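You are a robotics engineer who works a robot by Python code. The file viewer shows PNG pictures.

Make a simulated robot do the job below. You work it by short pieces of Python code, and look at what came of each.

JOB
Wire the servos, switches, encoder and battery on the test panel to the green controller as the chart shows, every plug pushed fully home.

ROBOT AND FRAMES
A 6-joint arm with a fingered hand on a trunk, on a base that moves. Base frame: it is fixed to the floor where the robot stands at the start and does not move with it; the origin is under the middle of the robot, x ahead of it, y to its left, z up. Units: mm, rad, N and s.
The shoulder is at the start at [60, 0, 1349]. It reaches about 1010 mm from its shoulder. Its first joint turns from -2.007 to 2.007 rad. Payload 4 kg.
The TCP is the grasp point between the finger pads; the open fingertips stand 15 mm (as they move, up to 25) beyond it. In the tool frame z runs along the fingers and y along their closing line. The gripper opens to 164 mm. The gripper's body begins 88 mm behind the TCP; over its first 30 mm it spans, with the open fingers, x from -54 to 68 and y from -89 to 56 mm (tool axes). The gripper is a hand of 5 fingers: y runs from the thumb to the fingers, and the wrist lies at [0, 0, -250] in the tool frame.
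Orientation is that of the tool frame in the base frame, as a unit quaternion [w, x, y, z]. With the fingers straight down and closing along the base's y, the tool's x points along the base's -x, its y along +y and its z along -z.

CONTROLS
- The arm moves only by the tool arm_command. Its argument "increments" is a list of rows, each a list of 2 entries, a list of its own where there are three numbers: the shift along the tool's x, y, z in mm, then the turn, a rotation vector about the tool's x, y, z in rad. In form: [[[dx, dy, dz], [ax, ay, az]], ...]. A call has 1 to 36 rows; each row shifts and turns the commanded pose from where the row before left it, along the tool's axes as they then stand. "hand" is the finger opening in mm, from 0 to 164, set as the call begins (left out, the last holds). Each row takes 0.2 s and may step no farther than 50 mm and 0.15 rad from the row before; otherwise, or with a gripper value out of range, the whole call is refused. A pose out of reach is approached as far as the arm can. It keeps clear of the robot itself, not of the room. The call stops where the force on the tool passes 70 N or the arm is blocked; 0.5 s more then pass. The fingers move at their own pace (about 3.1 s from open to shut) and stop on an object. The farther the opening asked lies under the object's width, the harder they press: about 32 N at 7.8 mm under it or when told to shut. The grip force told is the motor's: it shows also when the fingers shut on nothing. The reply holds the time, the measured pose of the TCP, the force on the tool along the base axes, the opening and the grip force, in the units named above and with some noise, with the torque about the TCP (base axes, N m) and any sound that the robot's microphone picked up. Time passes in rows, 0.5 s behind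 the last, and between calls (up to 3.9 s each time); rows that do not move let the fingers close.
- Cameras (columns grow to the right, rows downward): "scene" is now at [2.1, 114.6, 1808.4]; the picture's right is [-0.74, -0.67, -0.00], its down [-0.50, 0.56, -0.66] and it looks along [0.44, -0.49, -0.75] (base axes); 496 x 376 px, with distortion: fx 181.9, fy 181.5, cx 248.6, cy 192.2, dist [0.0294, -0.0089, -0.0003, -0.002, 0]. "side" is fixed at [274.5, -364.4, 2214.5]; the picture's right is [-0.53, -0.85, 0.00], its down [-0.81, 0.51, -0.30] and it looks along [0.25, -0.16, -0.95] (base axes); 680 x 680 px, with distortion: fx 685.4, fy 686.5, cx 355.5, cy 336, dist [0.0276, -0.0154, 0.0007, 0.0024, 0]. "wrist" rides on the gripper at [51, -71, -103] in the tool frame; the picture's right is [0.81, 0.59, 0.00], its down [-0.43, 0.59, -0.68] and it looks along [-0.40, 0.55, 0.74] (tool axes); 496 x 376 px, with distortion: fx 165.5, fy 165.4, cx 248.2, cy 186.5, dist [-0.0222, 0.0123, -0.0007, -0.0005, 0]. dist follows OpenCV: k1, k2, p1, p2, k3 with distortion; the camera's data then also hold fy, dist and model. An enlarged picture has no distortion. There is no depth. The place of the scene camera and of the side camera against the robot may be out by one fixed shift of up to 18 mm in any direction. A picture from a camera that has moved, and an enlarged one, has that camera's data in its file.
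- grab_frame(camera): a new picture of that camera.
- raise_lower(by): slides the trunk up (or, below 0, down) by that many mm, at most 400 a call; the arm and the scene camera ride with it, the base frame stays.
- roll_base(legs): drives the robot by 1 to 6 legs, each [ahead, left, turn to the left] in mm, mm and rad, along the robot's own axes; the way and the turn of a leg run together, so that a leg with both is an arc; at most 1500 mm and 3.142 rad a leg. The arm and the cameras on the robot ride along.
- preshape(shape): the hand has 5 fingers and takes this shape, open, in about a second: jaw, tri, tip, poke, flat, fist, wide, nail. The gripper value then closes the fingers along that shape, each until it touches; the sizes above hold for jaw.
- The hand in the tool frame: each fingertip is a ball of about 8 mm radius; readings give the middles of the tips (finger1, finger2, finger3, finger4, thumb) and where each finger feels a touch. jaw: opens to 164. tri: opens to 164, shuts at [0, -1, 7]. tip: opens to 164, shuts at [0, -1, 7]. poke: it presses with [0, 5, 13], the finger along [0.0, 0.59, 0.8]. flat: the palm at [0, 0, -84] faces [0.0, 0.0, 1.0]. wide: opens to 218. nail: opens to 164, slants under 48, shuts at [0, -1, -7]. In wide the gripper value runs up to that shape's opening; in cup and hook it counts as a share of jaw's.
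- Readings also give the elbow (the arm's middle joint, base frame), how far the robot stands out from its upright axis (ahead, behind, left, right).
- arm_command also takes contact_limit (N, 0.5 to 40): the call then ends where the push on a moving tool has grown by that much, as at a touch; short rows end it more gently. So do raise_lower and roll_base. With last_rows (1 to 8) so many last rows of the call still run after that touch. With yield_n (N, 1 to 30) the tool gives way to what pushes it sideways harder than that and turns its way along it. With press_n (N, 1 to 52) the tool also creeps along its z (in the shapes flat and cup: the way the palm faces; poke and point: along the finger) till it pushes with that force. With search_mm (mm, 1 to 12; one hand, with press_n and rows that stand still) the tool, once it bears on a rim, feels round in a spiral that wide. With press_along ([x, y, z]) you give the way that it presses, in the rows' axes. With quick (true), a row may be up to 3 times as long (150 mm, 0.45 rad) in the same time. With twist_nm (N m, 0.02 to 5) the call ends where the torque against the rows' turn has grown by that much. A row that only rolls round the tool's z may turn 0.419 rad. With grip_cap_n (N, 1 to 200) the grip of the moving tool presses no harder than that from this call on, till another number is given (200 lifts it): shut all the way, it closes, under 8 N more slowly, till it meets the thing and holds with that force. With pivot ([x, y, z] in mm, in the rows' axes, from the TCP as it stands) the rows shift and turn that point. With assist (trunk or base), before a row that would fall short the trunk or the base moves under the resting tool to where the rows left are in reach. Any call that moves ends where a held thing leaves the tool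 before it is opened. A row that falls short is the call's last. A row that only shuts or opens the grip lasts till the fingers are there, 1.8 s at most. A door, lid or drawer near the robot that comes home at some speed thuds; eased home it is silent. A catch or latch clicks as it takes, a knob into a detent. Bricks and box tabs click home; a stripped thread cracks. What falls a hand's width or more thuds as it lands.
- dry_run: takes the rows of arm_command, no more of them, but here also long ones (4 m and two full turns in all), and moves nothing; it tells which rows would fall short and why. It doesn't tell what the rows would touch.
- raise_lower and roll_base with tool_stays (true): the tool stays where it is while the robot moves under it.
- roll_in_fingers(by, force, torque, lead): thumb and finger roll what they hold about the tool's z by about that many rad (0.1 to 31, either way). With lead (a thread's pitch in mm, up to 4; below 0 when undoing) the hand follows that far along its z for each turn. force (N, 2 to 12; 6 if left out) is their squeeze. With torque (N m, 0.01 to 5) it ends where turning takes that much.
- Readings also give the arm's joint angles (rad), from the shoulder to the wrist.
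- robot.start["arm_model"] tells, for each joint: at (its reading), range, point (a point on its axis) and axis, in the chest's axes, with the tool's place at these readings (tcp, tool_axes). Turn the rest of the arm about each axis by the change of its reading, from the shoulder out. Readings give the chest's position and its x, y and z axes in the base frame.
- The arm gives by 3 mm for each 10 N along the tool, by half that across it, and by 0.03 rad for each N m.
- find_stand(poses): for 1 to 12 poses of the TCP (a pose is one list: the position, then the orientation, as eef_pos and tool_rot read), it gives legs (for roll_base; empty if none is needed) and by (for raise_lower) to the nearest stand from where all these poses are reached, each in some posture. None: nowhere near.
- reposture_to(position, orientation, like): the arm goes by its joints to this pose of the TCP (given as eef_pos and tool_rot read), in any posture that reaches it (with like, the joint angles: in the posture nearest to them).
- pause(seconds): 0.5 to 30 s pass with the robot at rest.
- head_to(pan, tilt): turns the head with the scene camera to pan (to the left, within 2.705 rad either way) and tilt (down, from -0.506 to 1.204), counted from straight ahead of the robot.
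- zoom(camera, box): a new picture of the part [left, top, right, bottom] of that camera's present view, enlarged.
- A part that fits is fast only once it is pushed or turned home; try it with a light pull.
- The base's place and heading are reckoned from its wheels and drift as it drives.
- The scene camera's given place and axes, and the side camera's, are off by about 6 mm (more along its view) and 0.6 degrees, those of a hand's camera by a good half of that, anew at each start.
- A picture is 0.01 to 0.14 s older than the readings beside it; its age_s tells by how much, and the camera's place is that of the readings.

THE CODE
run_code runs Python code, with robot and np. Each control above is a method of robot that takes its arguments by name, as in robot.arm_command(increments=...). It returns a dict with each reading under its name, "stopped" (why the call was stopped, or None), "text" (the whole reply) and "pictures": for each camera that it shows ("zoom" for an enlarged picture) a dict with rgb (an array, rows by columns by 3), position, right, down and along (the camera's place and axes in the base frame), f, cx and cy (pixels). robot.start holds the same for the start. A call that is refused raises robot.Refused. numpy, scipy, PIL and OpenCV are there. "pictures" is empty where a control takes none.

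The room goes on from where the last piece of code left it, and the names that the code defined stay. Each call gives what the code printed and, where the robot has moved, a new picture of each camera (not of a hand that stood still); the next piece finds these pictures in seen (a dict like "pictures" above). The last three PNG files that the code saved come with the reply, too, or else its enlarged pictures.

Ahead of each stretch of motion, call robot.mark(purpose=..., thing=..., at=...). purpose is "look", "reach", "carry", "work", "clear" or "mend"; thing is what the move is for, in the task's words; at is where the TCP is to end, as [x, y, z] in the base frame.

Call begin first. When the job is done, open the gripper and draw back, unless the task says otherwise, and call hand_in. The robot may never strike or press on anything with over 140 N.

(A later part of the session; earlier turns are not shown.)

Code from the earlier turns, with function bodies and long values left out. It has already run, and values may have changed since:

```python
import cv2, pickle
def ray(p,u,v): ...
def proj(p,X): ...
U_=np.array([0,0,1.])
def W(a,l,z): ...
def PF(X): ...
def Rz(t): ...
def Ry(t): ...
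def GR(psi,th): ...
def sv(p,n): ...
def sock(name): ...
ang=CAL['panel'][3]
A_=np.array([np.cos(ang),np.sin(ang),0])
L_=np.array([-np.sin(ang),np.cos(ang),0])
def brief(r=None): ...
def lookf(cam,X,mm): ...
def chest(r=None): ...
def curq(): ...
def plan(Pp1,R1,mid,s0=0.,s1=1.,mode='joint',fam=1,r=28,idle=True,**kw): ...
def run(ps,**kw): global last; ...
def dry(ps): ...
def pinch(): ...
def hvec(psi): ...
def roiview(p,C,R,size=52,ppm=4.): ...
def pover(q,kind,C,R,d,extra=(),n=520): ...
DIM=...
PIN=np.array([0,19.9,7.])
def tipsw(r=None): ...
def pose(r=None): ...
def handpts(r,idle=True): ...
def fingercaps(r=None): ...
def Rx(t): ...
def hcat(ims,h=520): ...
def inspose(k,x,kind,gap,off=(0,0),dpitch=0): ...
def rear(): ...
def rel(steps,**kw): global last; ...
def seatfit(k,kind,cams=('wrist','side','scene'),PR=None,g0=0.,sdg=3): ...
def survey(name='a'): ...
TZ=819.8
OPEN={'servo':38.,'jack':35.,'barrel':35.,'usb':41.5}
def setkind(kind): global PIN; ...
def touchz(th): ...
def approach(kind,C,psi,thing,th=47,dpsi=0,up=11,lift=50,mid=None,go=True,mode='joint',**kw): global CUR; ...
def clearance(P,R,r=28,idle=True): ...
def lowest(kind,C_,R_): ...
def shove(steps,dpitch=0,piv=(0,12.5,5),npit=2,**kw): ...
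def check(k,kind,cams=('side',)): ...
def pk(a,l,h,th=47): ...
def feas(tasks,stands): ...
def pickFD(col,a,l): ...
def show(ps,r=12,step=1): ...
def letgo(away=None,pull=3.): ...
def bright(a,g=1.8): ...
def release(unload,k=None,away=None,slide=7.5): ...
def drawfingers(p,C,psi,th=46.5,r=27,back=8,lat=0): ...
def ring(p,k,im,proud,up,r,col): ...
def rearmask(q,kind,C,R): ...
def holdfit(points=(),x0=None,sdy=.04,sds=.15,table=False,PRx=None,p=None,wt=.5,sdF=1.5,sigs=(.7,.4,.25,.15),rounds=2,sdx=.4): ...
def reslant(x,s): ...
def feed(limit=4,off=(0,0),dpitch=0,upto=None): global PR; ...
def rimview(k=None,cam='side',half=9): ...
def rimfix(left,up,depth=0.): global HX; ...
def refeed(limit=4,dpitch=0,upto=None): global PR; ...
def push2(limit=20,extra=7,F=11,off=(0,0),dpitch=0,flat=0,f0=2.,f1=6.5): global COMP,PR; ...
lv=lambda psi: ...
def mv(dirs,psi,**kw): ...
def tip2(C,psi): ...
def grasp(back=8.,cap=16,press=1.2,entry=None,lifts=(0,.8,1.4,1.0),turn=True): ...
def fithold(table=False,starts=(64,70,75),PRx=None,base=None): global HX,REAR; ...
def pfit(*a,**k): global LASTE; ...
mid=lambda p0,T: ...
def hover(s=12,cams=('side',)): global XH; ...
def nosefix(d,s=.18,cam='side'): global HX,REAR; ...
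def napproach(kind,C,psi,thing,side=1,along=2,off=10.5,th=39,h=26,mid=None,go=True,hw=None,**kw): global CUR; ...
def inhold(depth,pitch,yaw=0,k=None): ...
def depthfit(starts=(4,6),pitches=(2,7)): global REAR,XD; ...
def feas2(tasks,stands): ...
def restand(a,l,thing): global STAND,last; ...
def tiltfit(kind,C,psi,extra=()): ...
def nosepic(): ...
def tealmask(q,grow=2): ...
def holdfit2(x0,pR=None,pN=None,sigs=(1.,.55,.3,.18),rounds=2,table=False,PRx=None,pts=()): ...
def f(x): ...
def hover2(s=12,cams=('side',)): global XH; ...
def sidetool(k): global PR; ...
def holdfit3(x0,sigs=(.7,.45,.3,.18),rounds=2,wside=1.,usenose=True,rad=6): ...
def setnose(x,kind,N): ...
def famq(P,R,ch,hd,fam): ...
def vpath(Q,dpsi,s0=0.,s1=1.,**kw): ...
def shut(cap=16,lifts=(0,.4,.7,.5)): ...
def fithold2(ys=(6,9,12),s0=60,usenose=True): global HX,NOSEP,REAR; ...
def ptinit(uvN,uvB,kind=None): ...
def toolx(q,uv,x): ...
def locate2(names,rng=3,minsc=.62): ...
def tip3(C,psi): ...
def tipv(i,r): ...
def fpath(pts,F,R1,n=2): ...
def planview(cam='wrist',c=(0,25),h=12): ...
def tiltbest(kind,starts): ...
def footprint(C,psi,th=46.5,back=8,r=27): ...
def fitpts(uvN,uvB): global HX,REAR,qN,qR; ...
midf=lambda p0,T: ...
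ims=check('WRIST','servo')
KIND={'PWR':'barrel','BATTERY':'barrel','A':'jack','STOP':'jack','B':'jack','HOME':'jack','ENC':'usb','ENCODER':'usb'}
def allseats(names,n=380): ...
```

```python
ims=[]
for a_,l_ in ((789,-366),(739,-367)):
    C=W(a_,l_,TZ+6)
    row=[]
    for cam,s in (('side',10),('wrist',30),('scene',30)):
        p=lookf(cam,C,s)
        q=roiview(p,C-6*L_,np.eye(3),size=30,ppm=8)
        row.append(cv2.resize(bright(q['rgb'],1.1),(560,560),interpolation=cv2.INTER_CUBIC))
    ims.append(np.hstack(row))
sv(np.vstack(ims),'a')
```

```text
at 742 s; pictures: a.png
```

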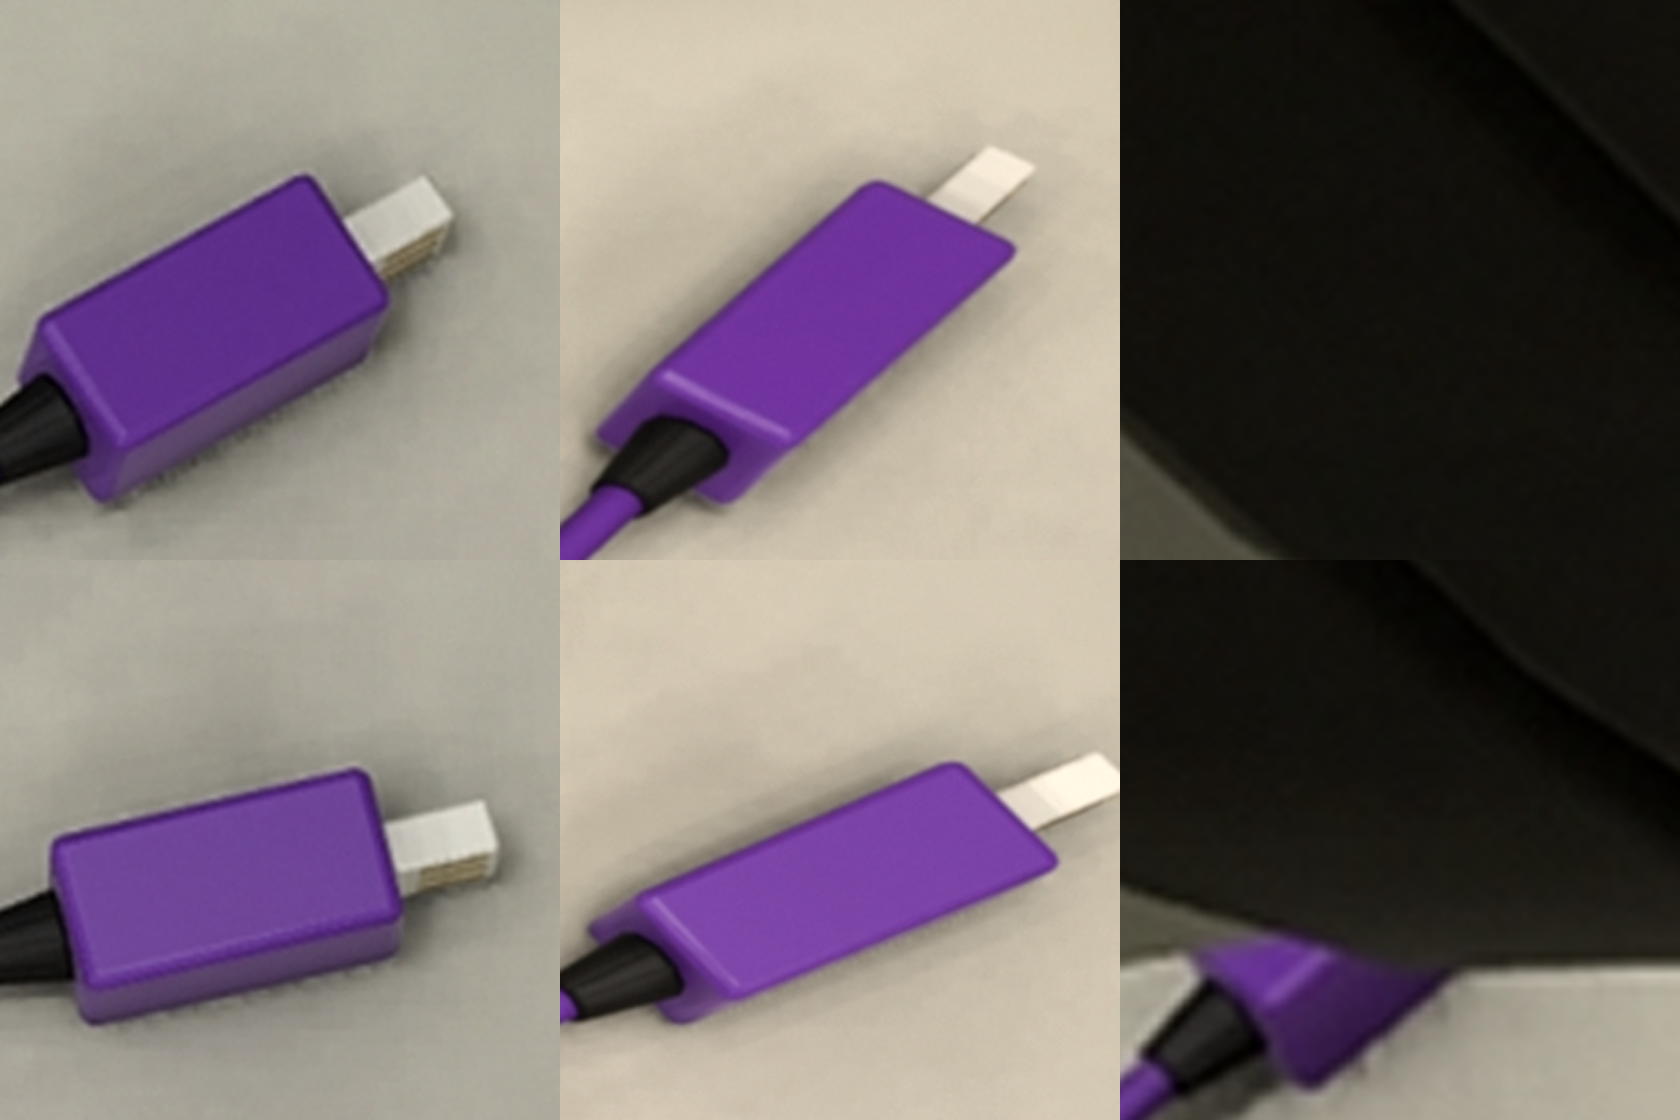

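```python
p=lookf('scene',W(740,-200,TZ+30),170);p2=lookf('wrist',W(750,-280,TZ+20),120);p3=lookf('side',W(750,-280,TZ+20),110)
sv(hcat([bright(p['rgb'],1.2),p2['rgb']],720),'a');sv(hcat([p3['rgb']],900),'b')
```

```text
at 742 s; pictures: a.png, b.png
```

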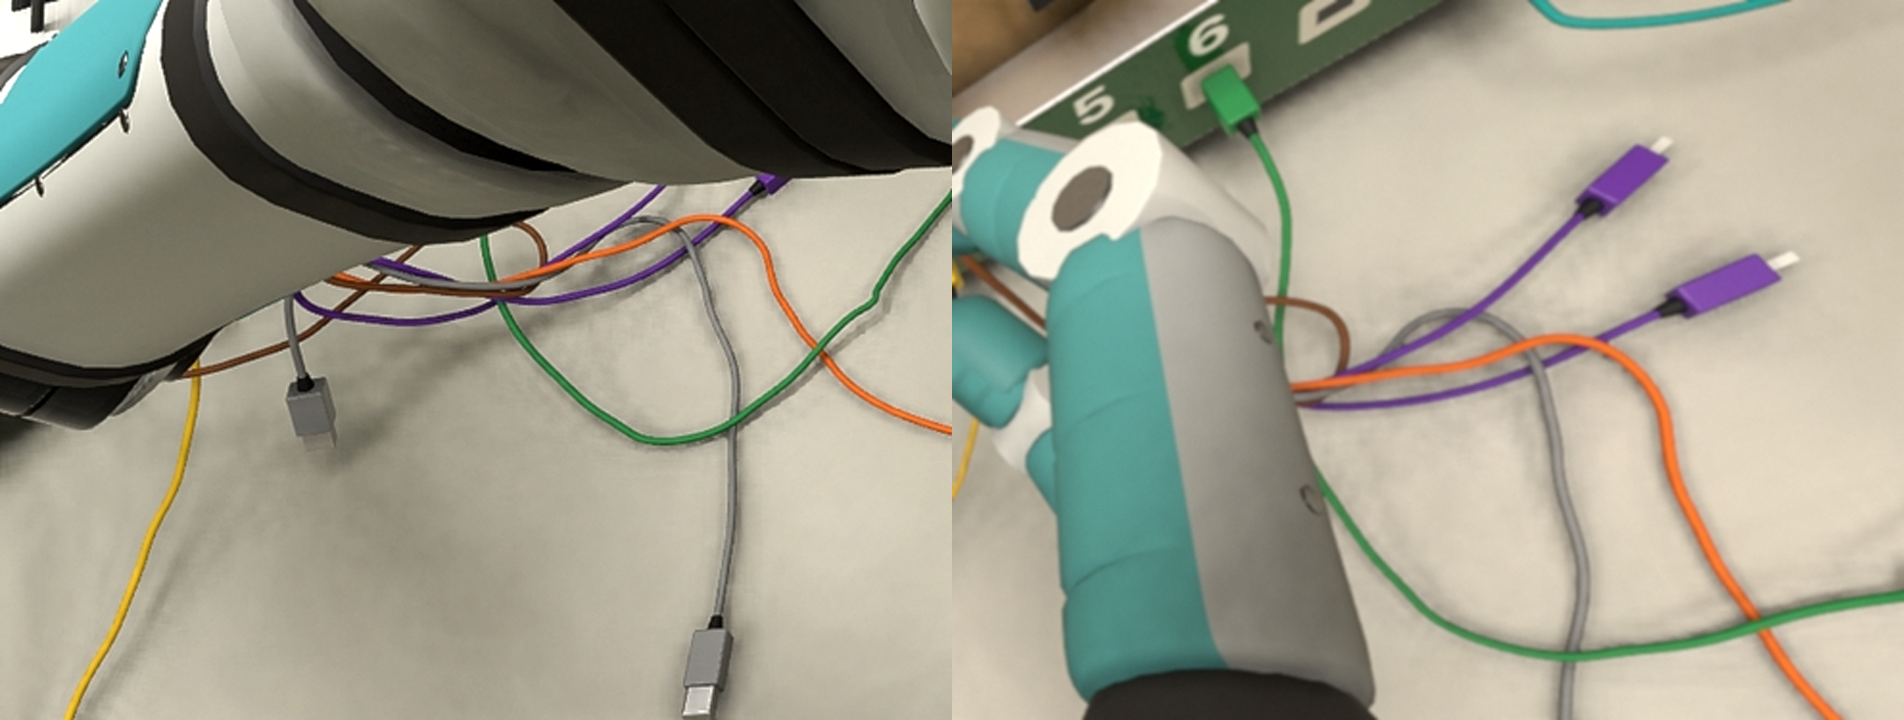

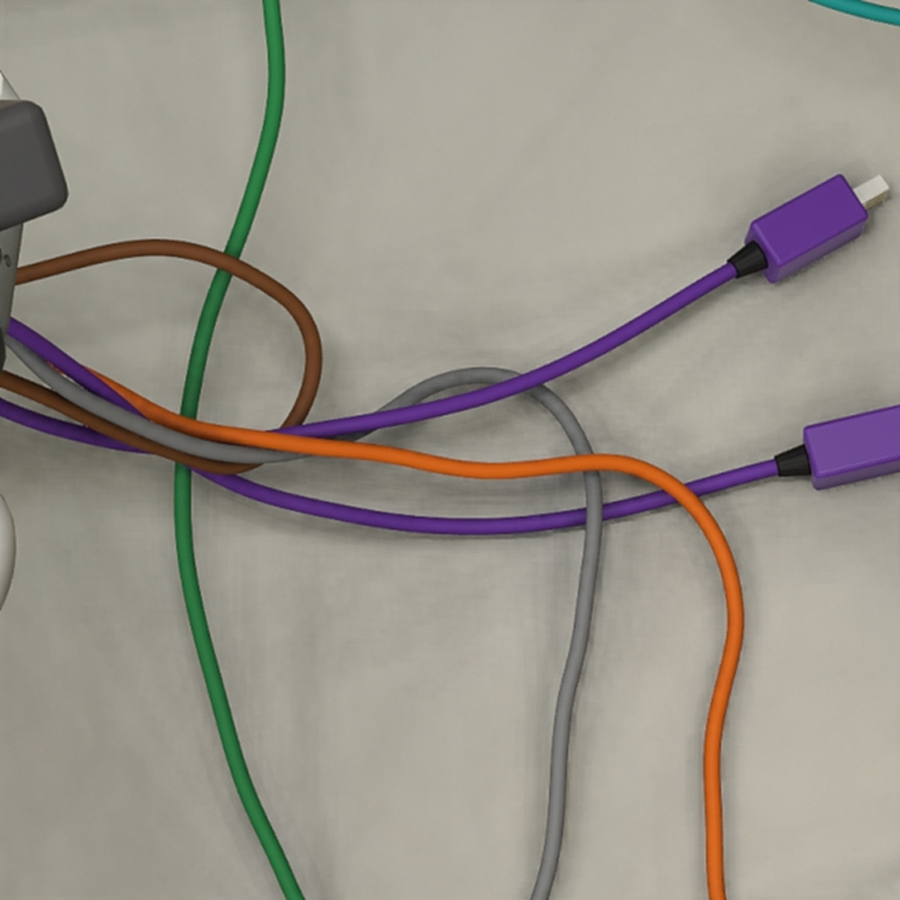

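```python
KIND.update({'red':'barrel','blk':'jack','teal':'jack','grey':'usb','yel':'servo','blue':'servo','brown':'servo','green':'servo','purp':'servo','org':'servo'})
def sidelie(kind,C,psi,roll,cams=('side',),lift=.4):
    m=lambda x:(x[:3],Rz(x[3])@Ry(x[4])@Rx(x[5]),DIM[kind])
    pr=lambda x:[(lowest(kind,*m(x)[:2])-TZ-.2)/lift]
    V=[(lookf(c,C,30),fingercaps(),1. if c=='wrist' else .6) for c in cams]
    x,e,sd,Qs=pfit(kind,V,m,[*C,psi,.02,roll],[4,4,4,.15,.2,.2],sigs=(1.5,1.,.6,.35,.2),prior=pr)
    print('plug',PF(x[:3]),'head, nose down, roll',np.degrees([x[3]-ang,x[4],x[5]]),e,sd[:3],np.degrees(sd[3:]))
    return x,[pover(q,kind,*m(x),n=450) for q in Qs]
X1,i1=sidelie('servo',W(787,-366,TZ+6.7),ang+np.radians(-69),np.pi/2)
X2,i2=sidelie('servo',W(737,-367,TZ+6.7),ang+np.radians(-86),np.pi/2)
sv(hcat(i1+i2,500),'a')
H0=np.array([.2,7.1,14.8,0,np.radians(49),0]);H1=np.array([.2,7.1,14.8,0,np.radians(56),0])
feas2({'p1':pk(798,-362,-69),'p2':pk(749,-367,-86),'5':inspose('5',H0,'servo',0),'5b':inspose('5',H1,'servo',-8),'ELB':inspose('ELBOW',H0,'servo',5),'ELBb':inspose('ELBOW',H1,'servo',-8,dpitch=.05)},[(185,-319,1104),(185,-319,1060),(185,-319,1030)])
print(PIN,OPEN,curq())
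```

```text
plug [ 787.98 -364.35  827.62] head, nose down, roll [-69.12   6.53  89.06] [(6978, 0.143)] [0.05 0.04 0.16] [0.13 0.41 0.38]
plug [ 738.08 -366.82  826.61] head, nose down, roll [-87.1    0.    88.09] [(5891, 0.152)] [0.05 0.05 0.19] [0.15 0.44 0.4 ]
                          p1          p2           5          5b         ELB        ELBb
 185  -319  1104   0.52/ 0.52  0.37/ 0.37  0.27/ 0.22  0.13/ 0.08  0.61/ 0.61  0.55/ 0.55
 185  -319  1060   0.49/ 0.49  0.33/ 0.33  0.42/ 0.42  0.22/ 0.17  0.58/ 0.58  0.58/ 0.58
 185  -319  1030   0.46/ 0.46  0.30/ 0.30  0.43/ 0.43  0.30/ 0.26  0.54/ 0.54  0.56/ 0.56
[ 0.   19.95  7.  ] {'servo': 38.0, 'jack': 35.0, 'barrel': 35.0, 'usb': 41.5} [-0.51 -0.06  0.    2.33  1.37 -0.45  2.07]
at 742 s; pictures: a.png
```

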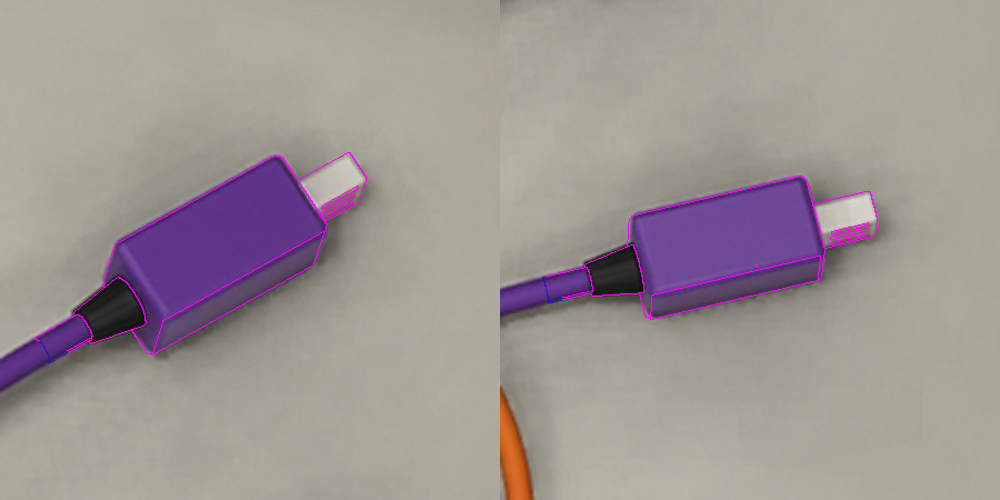

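```python
for a_,l_,h in ((788,-364,-69),(800,-360,-69),(800,-360,-60),(750,-367,-87)):
    P,R=pk(a_,l_,h);print(h,clearance(P,R,30,False))
C=X1[:3];psi=X1[3]
sv(hcat([drawfingers(lookf('side',C,100),C,psi,back=2),drawfingers(lookf('side',C,100),C,psi,lat=12)],700),'a')
H=handpts(27,False);P,R=pk(800,-360,-69)
for i,h in enumerate(H): print(i,PF(P+R@h[:3]).round(0)-[0,0,TZ],h[3])
```

```text
-69 (-2.1232531728845743, 12.603303089018846)
-69 (-2.1232531728845743, 6.597301187293139)
-60 (-2.1232531728845743, 12.728991729382125)
-87 (-2.1232531728845743, 34.16941277083711)
0 [ 780.  -380.    30.2] 8.0
1 [ 763.  -379.    43.2] 8.8
2 [ 741.  -363.    71.2] 10.0
3 [ 739.  -326.    99.2] 11.0
4 [ 772.  -379.    36.2] 8.4
5 [ 752.  -371.    57.2] 9.4
6 [ 740.  -344.    85.2] 10.5
7 [ 782.  -357.     7.2] 8.0
8 [ 766.  -342.     8.2] 8.8
9 [ 745.  -313.    22.2] 10.0
10 [ 742.  -286.    60.2] 11.0
11 [ 774.  -350.     8.2] 8.4
12 [ 755.  -328.    15.2] 9.4
13 [ 743.  -300.    41.2] 10.5
14 [ 811.  -346.     7.2] 8.0
15 [ 813.  -324.     8.2] 8.8
16 [ 810.  -288.    22.2] 10.0
17 [ 794.  -266.    60.2] 11.0
18 [ 812.  -335.     8.2] 8.4
19 [ 812.  -306.    15.2] 9.4
20 [ 802.  -277.    41.2] 10.5
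21 [ 828.  -361.    30.2] 8.0
22 [ 840.  -349.    43.2] 8.8
23 [ 846.  -323.    71.2] 10.0
24 [ 822.  -294.    99.2] 11.0
25 [ 834.  -355.    36.2] 8.4
26 [ 843.  -336.    57.2] 9.4
27 [ 834.  -308.    85.2] 10.5
28 [ 809.  -382.    43.2] 8.0
29 [ 809.  -383.    65.2] 8.8
30 [ 803.  -369.   101.2] 10.0
31 [ 789.  -330.   123.2] 11.0
32 [ 809.  -383.    54.2] 8.4
33 [ 806.  -376.    83.2] 9.4
34 [ 796.  -350.   112.2] 10.5
35 [ 732.  -310.    95.2] 10.0
36 [ 724.  -292.   113.2] 10.0
37 [ 732.  -293.    78.2] 10.0
38 [ 725.  -275.    97.2] 10.0
39 [ 743.  -276.    66.2] 10.0
40 [ 736.  -258.    84.2] 10.0
41 [ 763.  -264.    61.2] 10.0
42 [ 756.  -246.    80.2] 10.0
43 [ 786.  -260.    66.2] 10.0
44 [ 779.  -242.    84.2] 10.0
45 [ 806.  -265.    78.2] 10.0
46 [ 799.  -246.    97.2] 10.0
47 [ 817.  -277.    95.2] 10.0
48 [ 810.  -259.   113.2] 10.0
49 [ 817.  -294.   112.2] 10.0
50 [ 810.  -276.   130.2] 10.0
51 [ 806.  -311.   124.2] 10.0
52 [ 799.  -292.   143.2] 10.0
53 [ 786.  -323.   129.2] 10.0
54 [ 779.  -304.   147.2] 10.0
55 [ 763.  -327.   124.2] 10.0
56 [ 756.  -309.   143.2] 10.0
57 [ 743.  -322.   112.2] 10.0
58 [ 736.  -304.   130.2] 10.0
59 [ 756.  -244.   144.2] 45.0
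60 [ 745.  -217.   171.2] 45.0
61 [ 735.  -190.   199.2] 62.0
62 [ 737.  -353.   162.2] 19.0
at 742 s; pictures: a.png
```

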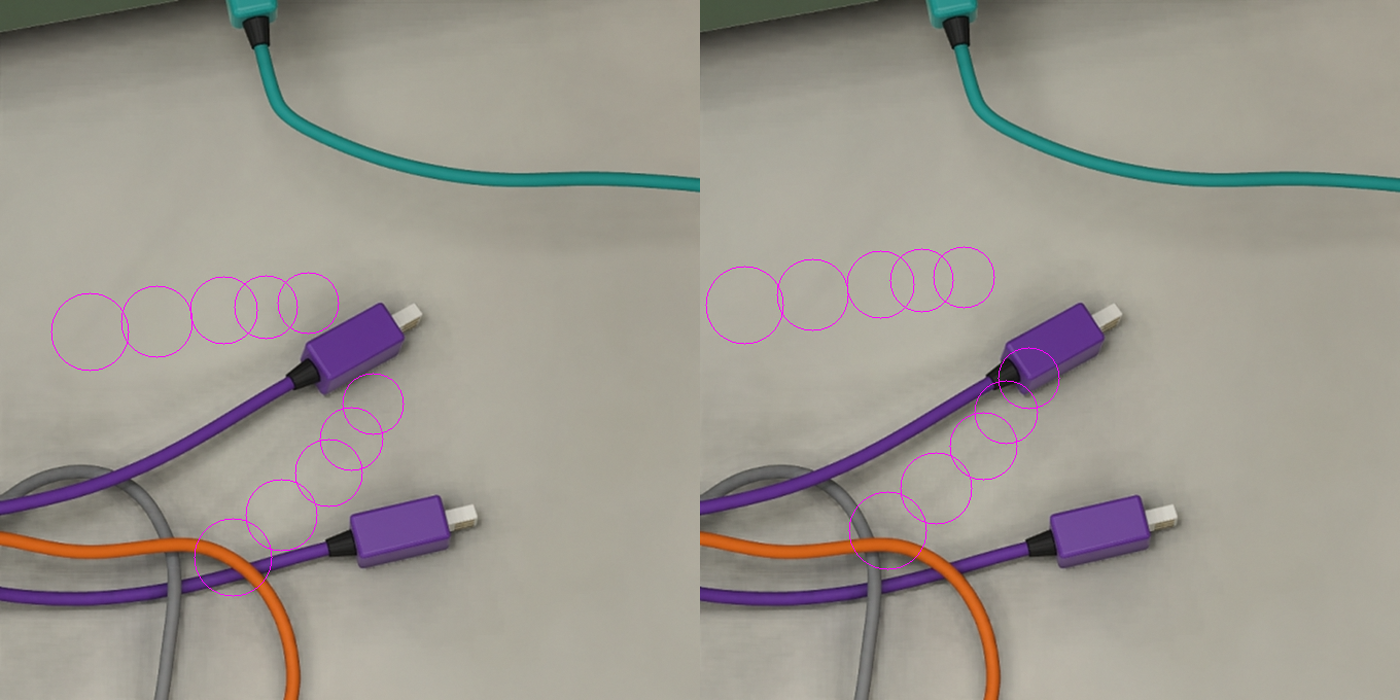

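```python
names=[n for n in globals() if callable(globals()[n]) and getattr(globals()[n],'__module__',None)==approach.__module__];print(names)
ims=[]
for a_,l_ in ((489,-371),(678,-490)):
    C0=W(a_,l_,TZ+6);p=lookf('side',C0,10);q=roiview(p,C0,np.eye(3),size=30,ppm=8);ims.append(cv2.resize(bright(q['rgb'],1.1),(450,450),interpolation=cv2.INTER_CUBIC))
pS=lookf('side',W(810,-380,TZ+40),70);pW=lookf('wrist',W(810,-380,TZ+40),90)
sv(hcat(ims,450),'a');sv(hcat([pS['rgb'],pW['rgb']],pS['rgb'].shape[0]),'b');print(pS['rgb'].shape,pW['rgb'].shape)
```

```text
['Z', 'ray', 'proj', 'tri', 'onz', 'zm', 'darkc', 'fk', 'q2R', 'R2q', 'pose', 'rows_from', 'W', 'PF', 'mid', 'toolray', 'fplane', 'Rz', 'Ry', 'ik', 'margin', 'GR', 'pinch2tcp', 'evalstand', 'res', 'look', 'sv', 'camR', 'addobs', 'sockw', 'st2w', 'w2st', 'truecam', 'calib', 'fix', 'sock', 'pang', 'picktask', 'instask', 'table', 'famq', 'table2', 'leg_to', 'brief', 'rect', 'axes', 'lookf', 'findsock', 'mosaic', 'scan', 'fk2', 'chest', 'handpts', 'clearance', 'bez', 'sstep', 'resample', 'curq', 'plan', 'run', 'dry', 'pinch', 'hvec', 'sideplug', 'prims', 'fingercaps', 'occluded', 'silh', 'silpts', 'edges', 'fitplug', 'overlay', 'w2s', 'cbox', 'rev', 'mesh', 'roiview', 'render', 'basis', 'occmask', 'pfit', 'pover', 'flatfit', 'tipsw', 'line', 'via', 'pkey', 'report', 'still', 'Rx', 'plugR', 'handfit', 'hcat', 'ptfit', 'holdR', 'nosetool', 'inspose', 'socketsfree', 'locate', 'nosepath', 'noseat', 'rear', 'adir', 'relocate', 'rel', 'seatfit', 'ptpath', 'sp', 'mm', 'sockfit', 'topview', 'feat', 'survey', 'tfix', 'winmask', '_roiview', 'rearfit', 'setkind', 'touchz', 'sidefit', 'approach', 'grasp', 'measure', 'holdworld', 'sideviews', 'rbox', '_mesh', 'lowest', 'carry', 'compare', 'noseview', 'feed', 'push', 'f', 'tipviews', 'tipfit',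 'holdfit', 'tips', 'shove', 'release', 'check', 'cordpts', 'carve', 'pk', 'feas', 'pickFD', 'show', 'push2', 'letgo', 'bright', 'drawfingers', 'ring', 'shut', 'rearmask', 'reslant', 'rimview', 'rimfix', 'refeed', 'lv', 'mv', 'tip2', 'fithold', '_pf', 'hover', 'nosefix', 'napproach', 'midf', 'inhold', 'depthfit', 'feas2', 'restand', 'tiltfit', 'nosepic', 'tealmask', 'holdfit2', 'hover2', 'f_', 'sidetool', 'holdfit3', 'setnose', '_famq', 'vpath', 'fithold2', 'ptinit', 'toolx', 'locate2', 'tip3', 'tipv', 'fpath', 'planview', 'tiltbest', 'footprint', 'fitpts', 'allseats', 'sidelie']
(680, 680, 3) (375, 496, 3)
at 742 s; pictures: a.png, b.png
```

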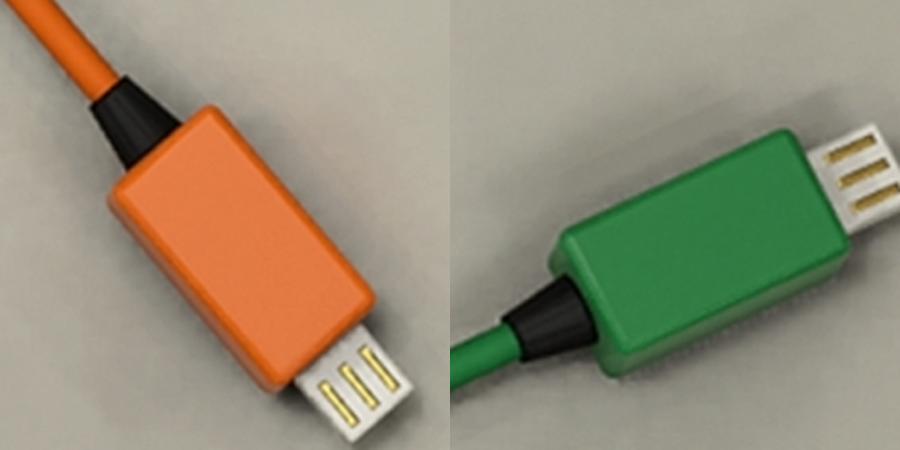

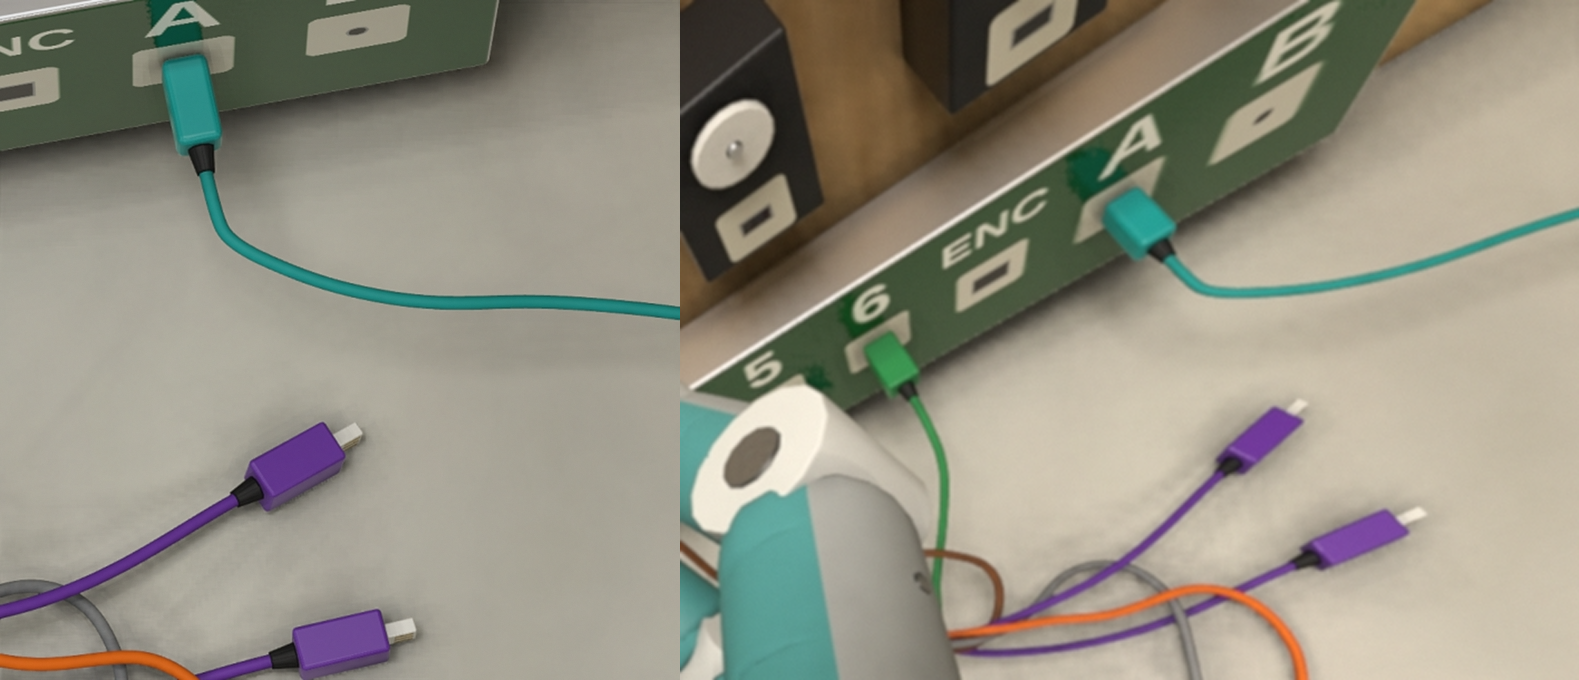

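```python
def tricord(pA,uvA,pB,uvB,zr=(0,110)):
    B=np.array(uvB,float);B=np.concatenate([np.linspace(B[i],B[i+1],30) for i in range(len(B)-1)]);out=[]
    for u,v in uvA:
        c,d=ray(pA,u,v);best=None
        for z in np.arange(*zr,.5):
            X=c+d*(TZ+z-c[2])/d[2];e=np.linalg.norm(B-np.array(proj(pB,X)),axis=1).min()
            if best is None or e<best[0]: best=(e,X)
        out.append(best[1]);print((PF(best[1])-[0,0,TZ]).round(0),round(best[0],1))
    return np.array(out)
s=375/680;wb=lambda L:[((u-680)*s,v*s) for u,v in L]
TEAL=tricord(pS,[(207,178),(215,215),(230,240),(280,270),(350,292),(430,302),(520,301),(600,305)],pW,wb([(1168,258),(1192,283),(1215,293),(1270,293),(1330,285),(1400,270),(1480,243),(1575,214)]))
print('purple1');PUR1=tricord(pS,[(232,501),(170,538),(110,570),(50,597)],pW,wb([(1218,474),(1170,525),(1120,566),(1060,598),(1000,622)]))
print('orange');ORG=tricord(pS,[(10,662),(70,662),(130,657),(180,672)],pW,wb([(955,635),(1030,627),(1100,615),(1160,597),(1200,588),(1245,597),(1280,625),(1300,670)]))
```

```text
[ 849. -352.   76.] 0.3
[ 838. -352.   76.] 0.1
[ 831. -354.   76.] 0.0
[ 821. -366.   74.] 0.2
[ 811. -382.   76.] 0.2
[ 805. -401.   77.] 0.1
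[ 805. -426.   64.] 0.1
[ 805. -448.   48.] 2.2
purple1
[ 781. -346.   10.] 0.2
[ 772. -328.   18.] 0.1
[ 765. -310.   24.] 0.3
[ 760. -294.   26.] 0.1
orange
[ 745. -280.   24.] 0.3
[ 745. -296.   14.] 0.3
[ 742. -312.   18.] 0.1
[ 740. -325.    0.] 0.3
at 742 s; pictures: none, as the robot has not moved
```

```python
C=X1[:3].copy();psi=X1[3]
robot.mark(purpose='reach',thing='purple servo lead, first plug',at=(pk(788,-364,-69)[0]).tolist())
last=robot.raise_lower(by=-44);brief();print(PF(chest()[0]),PF(pinch()))
def cordgap(ps,pts,r=28):
    H=handpts(r,False);B=np.concatenate([np.linspace(pts[i],pts[i+1],6) for i in range(len(pts)-1)]);o=[]
    for P,R in ps:
        X=P+H[:,:3]@R.T;o.append((np.linalg.norm(X[:,None]-B[None],axis=2)-H[:,3:4]).min()-1.8)
    return np.array(o).round(0)
th=np.radians(46.5);R1=GR(psi,th);G=C-3*hvec(psi)-1.0*lv(psi);G[2]=touchz(th);T=G+12*U_-4*hvec(psi)
mid=[W(715,-230,TZ+225),T-60*hvec(psi)-28*lv(psi)+85*U_,T-26*hvec(psi)-6*lv(psi)+18*U_]
for fam in '+-':
    ps=plan(T,R1,mid,fam=fam,s1=.72,idle=False,r=29);print(cordgap(ps,TEAL))
```

```text
t 743.4 stop None tcp [ 770.11 -149.44 1058.62] F [0.37 0.14 1.  ] open 37.3 ff 0.0 q [-0.508, -0.052, 0.0, 2.318, 1.374, -0.449, 2.077]
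    torque: [0.0, -0.01, 0.0]
    fingertips: [[25.7, -8.1, 6.8], [16.3, 21.8, 5.8], [-15.6, 21.5, 7.1], [-25.0, -7.6, 6.3], [-0.5, -27.3, 7.0]]
[ 184.25 -320.63 1061.2 ] [ 765.93 -149.3  1037.89]
plan: 48 rows, margin 0.11 (end 0.49), max dq 0.06, table 11.2 (mid 21.4), panel 9.5, pitch -75..9, q end [-0.25  0.57  0.    1.94 -1.13  0.92 -0.83]
[230. 227. 222. 217. 213. 209. 206. 202. 199. 196. 193. 191. 186. 181. 175. 169. 164. 158. 153. 148. 144. 139. 134. 129. 125. 120. 116. 111. 107. 103.  99.  94.  90.
  85.  80.  74.  69.  64.  59.  54.  49.  44.  39.  34.  30.  10.   6.   1.]
plan: 15 rows, margin 0.17 (end 0.49), max dq 0.02, table 11.2 (mid 21.4), panel 9.5, pitch -3..9, q end [-0.25  0.57  0.    1.94  2.01 -0.92  2.32]
[228. 221. 206. 187. 170. 152. 135. 119.  97.  73.  51.  28.   9.   6.   1.]
at 743 s; pictures: scene, wrist, side
```

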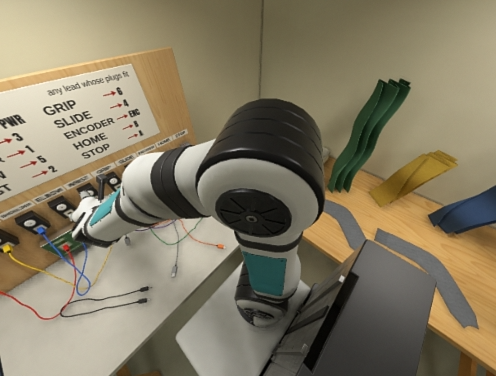

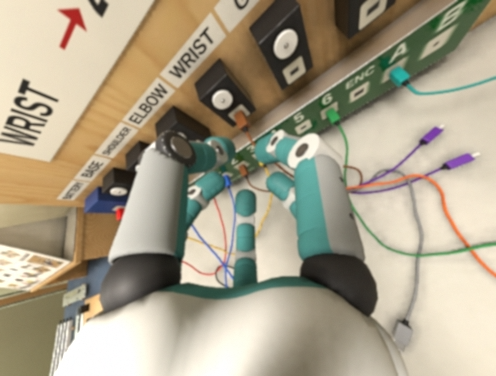

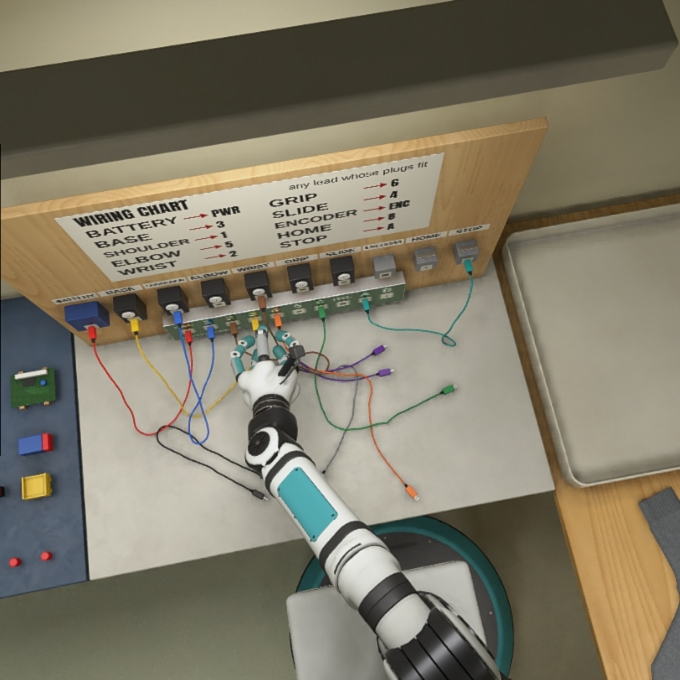

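```python
mid=[W(705,-260,TZ+225),T-50*hvec(psi)-42*lv(psi)+85*U_,T-22*hvec(psi)-8*lv(psi)+16*U_]
ps=plan(T,R1,mid,fam='-',s1=.72,idle=False,r=29,vmax=30);print(cordgap(ps,TEAL))
setkind('servo');CUR=dict(kind='servo',C=C.copy(),psi=psi,th=th,R=R1,thing='purple servo lead, first plug',dpsi=0)
if dry(ps):
    robot.mark(purpose='reach',thing=CUR['thing'],at=(G-R1@PIN).tolist());run(ps,hand=41)
    X1,ims=sidelie('servo',C,psi,np.pi/2,cams=('wrist',))
    t=(tipsw()-X1[:3])@Rz(X1[3]);print('f2',t[1],'f3',t[2],'tips z',tipsw()[1:3,2]-TZ)
    sv(hcat(ims+[lookf('wrist',C,60)],600),'a')
```

```text
plan: 15 rows, margin 0.15 (end 0.49), max dq 0.02, table 11.2 (mid 20.8), panel 9.5, pitch -3..9, q end [-0.25  0.57  0.    1.94  2.01 -0.92  2.32]
[228. 222. 209. 191. 173. 156. 139. 121.  96.  72.  47.  24.   7.   5.   1.]
every row is in reach
t 746.8 stop None tcp [ 787.26 -367.    859.43] F [-0.65  0.29  0.2 ] open 41.0 ff 0.0 q [-0.251, 0.572, 0.0, 1.941, 2.009, -0.923, 2.318]
    torque: [0.01, 0.02, 0.05]
    fingertips: [[27.0, -9.1, 6.6], [16.7, 22.7, 6.6], [-16.0, 22.7, 7.2], [-26.5, -8.7, 6.2], [-0.1, -29.2, 6.6]]
plug [ 787.18 -362.11  827.96] head, nose down, roll [-67.9   10.36  91.49] [(5702, 0.141)] [0.07 0.04 0.14] [0.15 0.35 0.4 ]
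f2 [ -6.6  -18.25  10.46] f3 [-5.42 14.43  9.99] tips z [18.62 18.15]
at 747 s; pictures: scene, wrist, side, a.png
```

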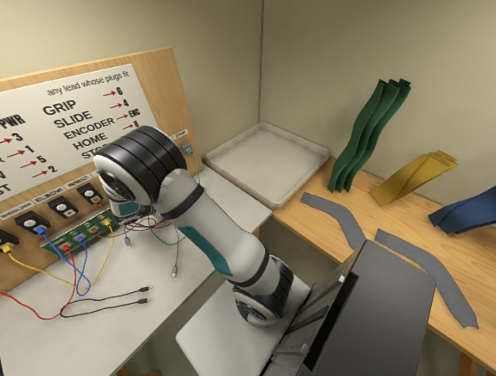

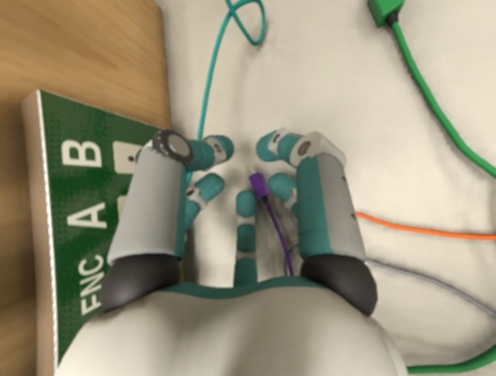

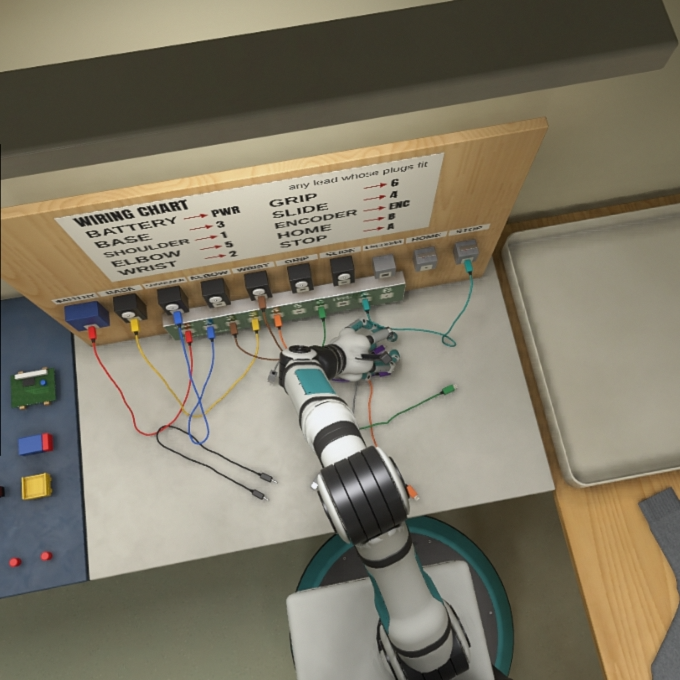

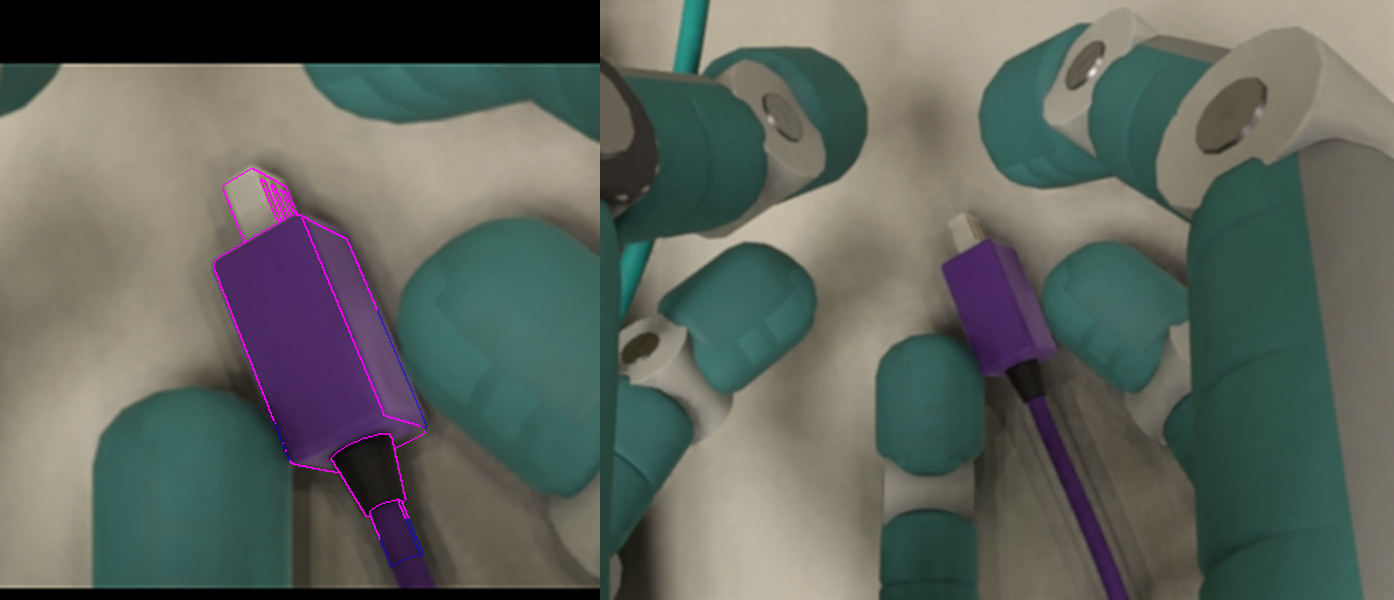

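```python
C=X1[:3].copy();psi=X1[3];F2=np.array(last['fingertips'][1])
ps=fpath([(-2,-17.5,13.5),(2,-16,8.8),(2.5,-13.2,8.8),(2.5,-10.5,10.3),(2.5,-8,12.1),(2.5,-5.5,13.9),(2.5,-3,15.7),(2,-1,17.2)],F2,pose()[1])
print([clearance(*p,30,False) for p in ps[-3:]],cordgap(ps,TEAL))
robot.mark(purpose='work',thing='purple servo lead: tip its first plug flat',at=ps[-1][0].tolist())
run(ps,contact_limit=6)
sv(hcat([lookf('wrist',C,45),lookf('side',C,60)],600),'a')
```

```text
[(4.426230815545864, -3.0792965482545718), (6.226230815545932, -5.693207293713067), (7.726230815545932, -7.208348775637399)] [-1.  0. -1. -2. -4. -5. -4. -4.]
t 749.1 stop None tcp [ 805.4  -368.83  857.59] F [-1.47 -0.35 -1.  ] open 40.9 ff 0.1 q [-0.241, 0.611, 0.0, 1.878, 2.018, -0.927, 2.286]
    torque: [-0.04, -0.04, 0.04]
    fingertips: [[27.0, -9.1, 6.6], [16.7, 22.7, 6.6], [-16.0, 22.7, 7.2], [-25.8, -8.1, 5.7], [-0.1, -29.2, 6.6]]
    touch: [-, -, -, [-56.0, -21.0, -25.6], -]
at 749 s; pictures: scene, wrist, side, a.png
```

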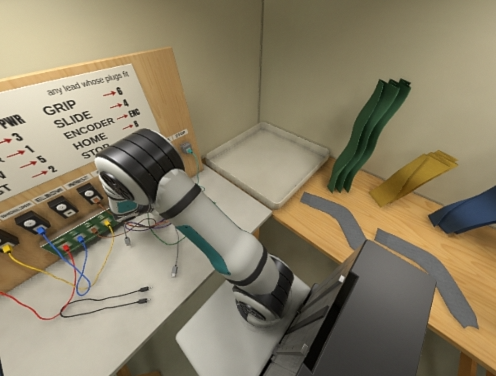

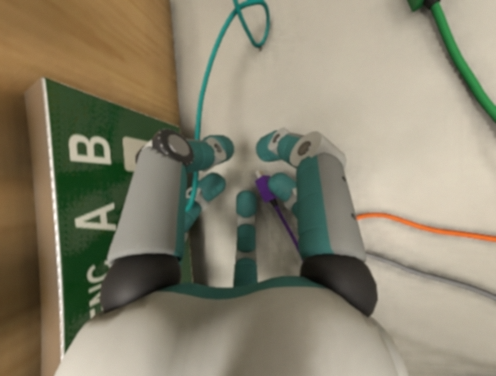

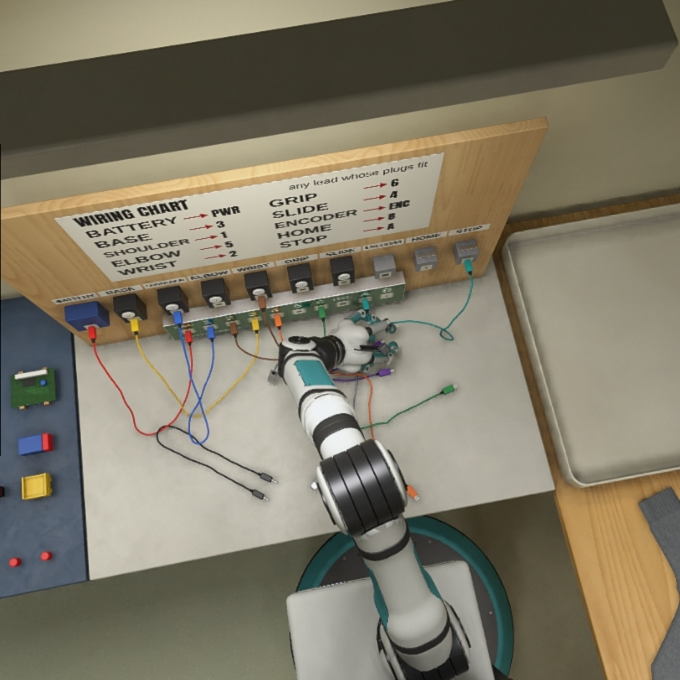

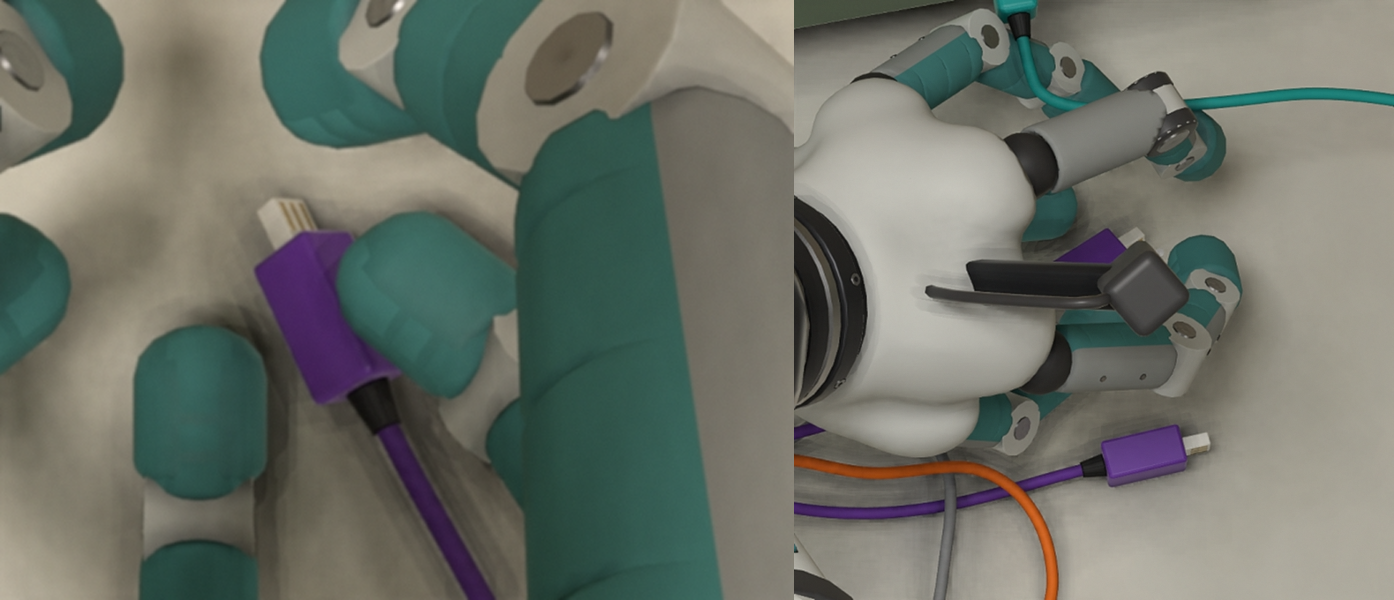

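```python
best=None
for r0 in (60,45):
    x,ims=sidelie('servo',C+9*lv(psi)+1*U_,psi,np.radians(r0),cams=('wrist',))
    if best is None or LASTE<best[0]: best=(LASTE,x,ims)
X1,ims=best[1:]
t=(tipsw()-X1[:3])@Rz(X1[3]);print('f2',t[1],'f3',t[2],'tips z',tipsw()[1:3,2]-TZ, (X1[:3]-C)@Rz(psi))
sv(hcat(ims,700),'a')
```

```text
plug [ 796.6  -360.16  828.89] head, nose down, roll [-64.92   9.2   77.33] [(4816, 0.107)] [0.05 0.03 0.12] [0.1  0.31 0.59]
plug [ 796.43 -360.2   829.28] head, nose down, roll [-65.13   9.09  75.59] [(4864, 0.11)] [0.04 0.03 0.12] [0.1  0.28 0.5 ]
f2 [ -0.37 -11.61   7.68] f3 [ 2.45 20.97  7.22] tips z [16.77 16.31] [1.74 9.46 0.93]
at 749 s; pictures: a.png
```

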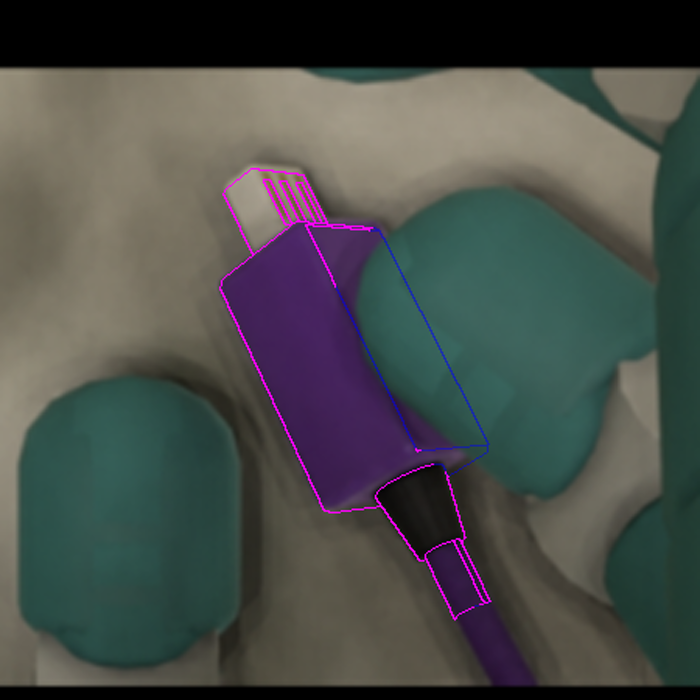

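```python
C=X1[:3]-1.7*lv(X1[3]);psi=X1[3];F3=np.array(last['fingertips'][2])
ps=fpath([(2,18,18),(2,12,23),(2.5,6,25.5),(3,3.5,25)],F3,pose()[1])
print([clearance(*p,30,False) for p in ps])
robot.mark(purpose='mend',thing='purple servo lead: roll its first plug flat',at=ps[-1][0].tolist())
run(ps)
X1,ims=sidelie('servo',C-1*U_,psi,np.radians(90),cams=('wrist',))
t=(tipsw()-X1[:3])@Rz(X1[3]);print('f2',t[1],'f3',t[2],'tips z',tipsw()[1:3,2]-TZ)
sv(hcat(ims+[lookf('side',C,60)],600),'a')
```

```text
[(8.991272247368784, -4.416982913473578), (13.991272247368784, 0.9575853196556476), (16.491272247368784, 6.183712471342735), (15.991272247368784, 7.772940015175983)]
t 750.3 stop None tcp [ 789.69 -376.52  868.07] F [ 0.3   1.72 -1.4 ] open 41.2 ff 0.0 q [-0.232, 0.557, 0.0, 1.943, 2.005, -0.92, 2.292]
    torque: [-0.1, 0.15, 0.08]
    fingertips: [[27.0, -9.1, 6.6], [16.7, 22.7, 6.6], [-16.0, 22.7, 7.2], [-27.7, -8.8, 7.2], [-0.1, -29.2, 6.6]]
plug [ 795.12 -359.92  827.45] head, nose down, roll [-65.68   4.96  91.62] [(5353, 0.154)] [0.09 0.05 0.22] [0.24 0.49 0.61]
f2 [  1.25 -28.01  19.68] f3 [ 3.49  4.61 19.04] tips z [27.33 26.69]
at 751 s; pictures: scene, wrist, side, a.png
```

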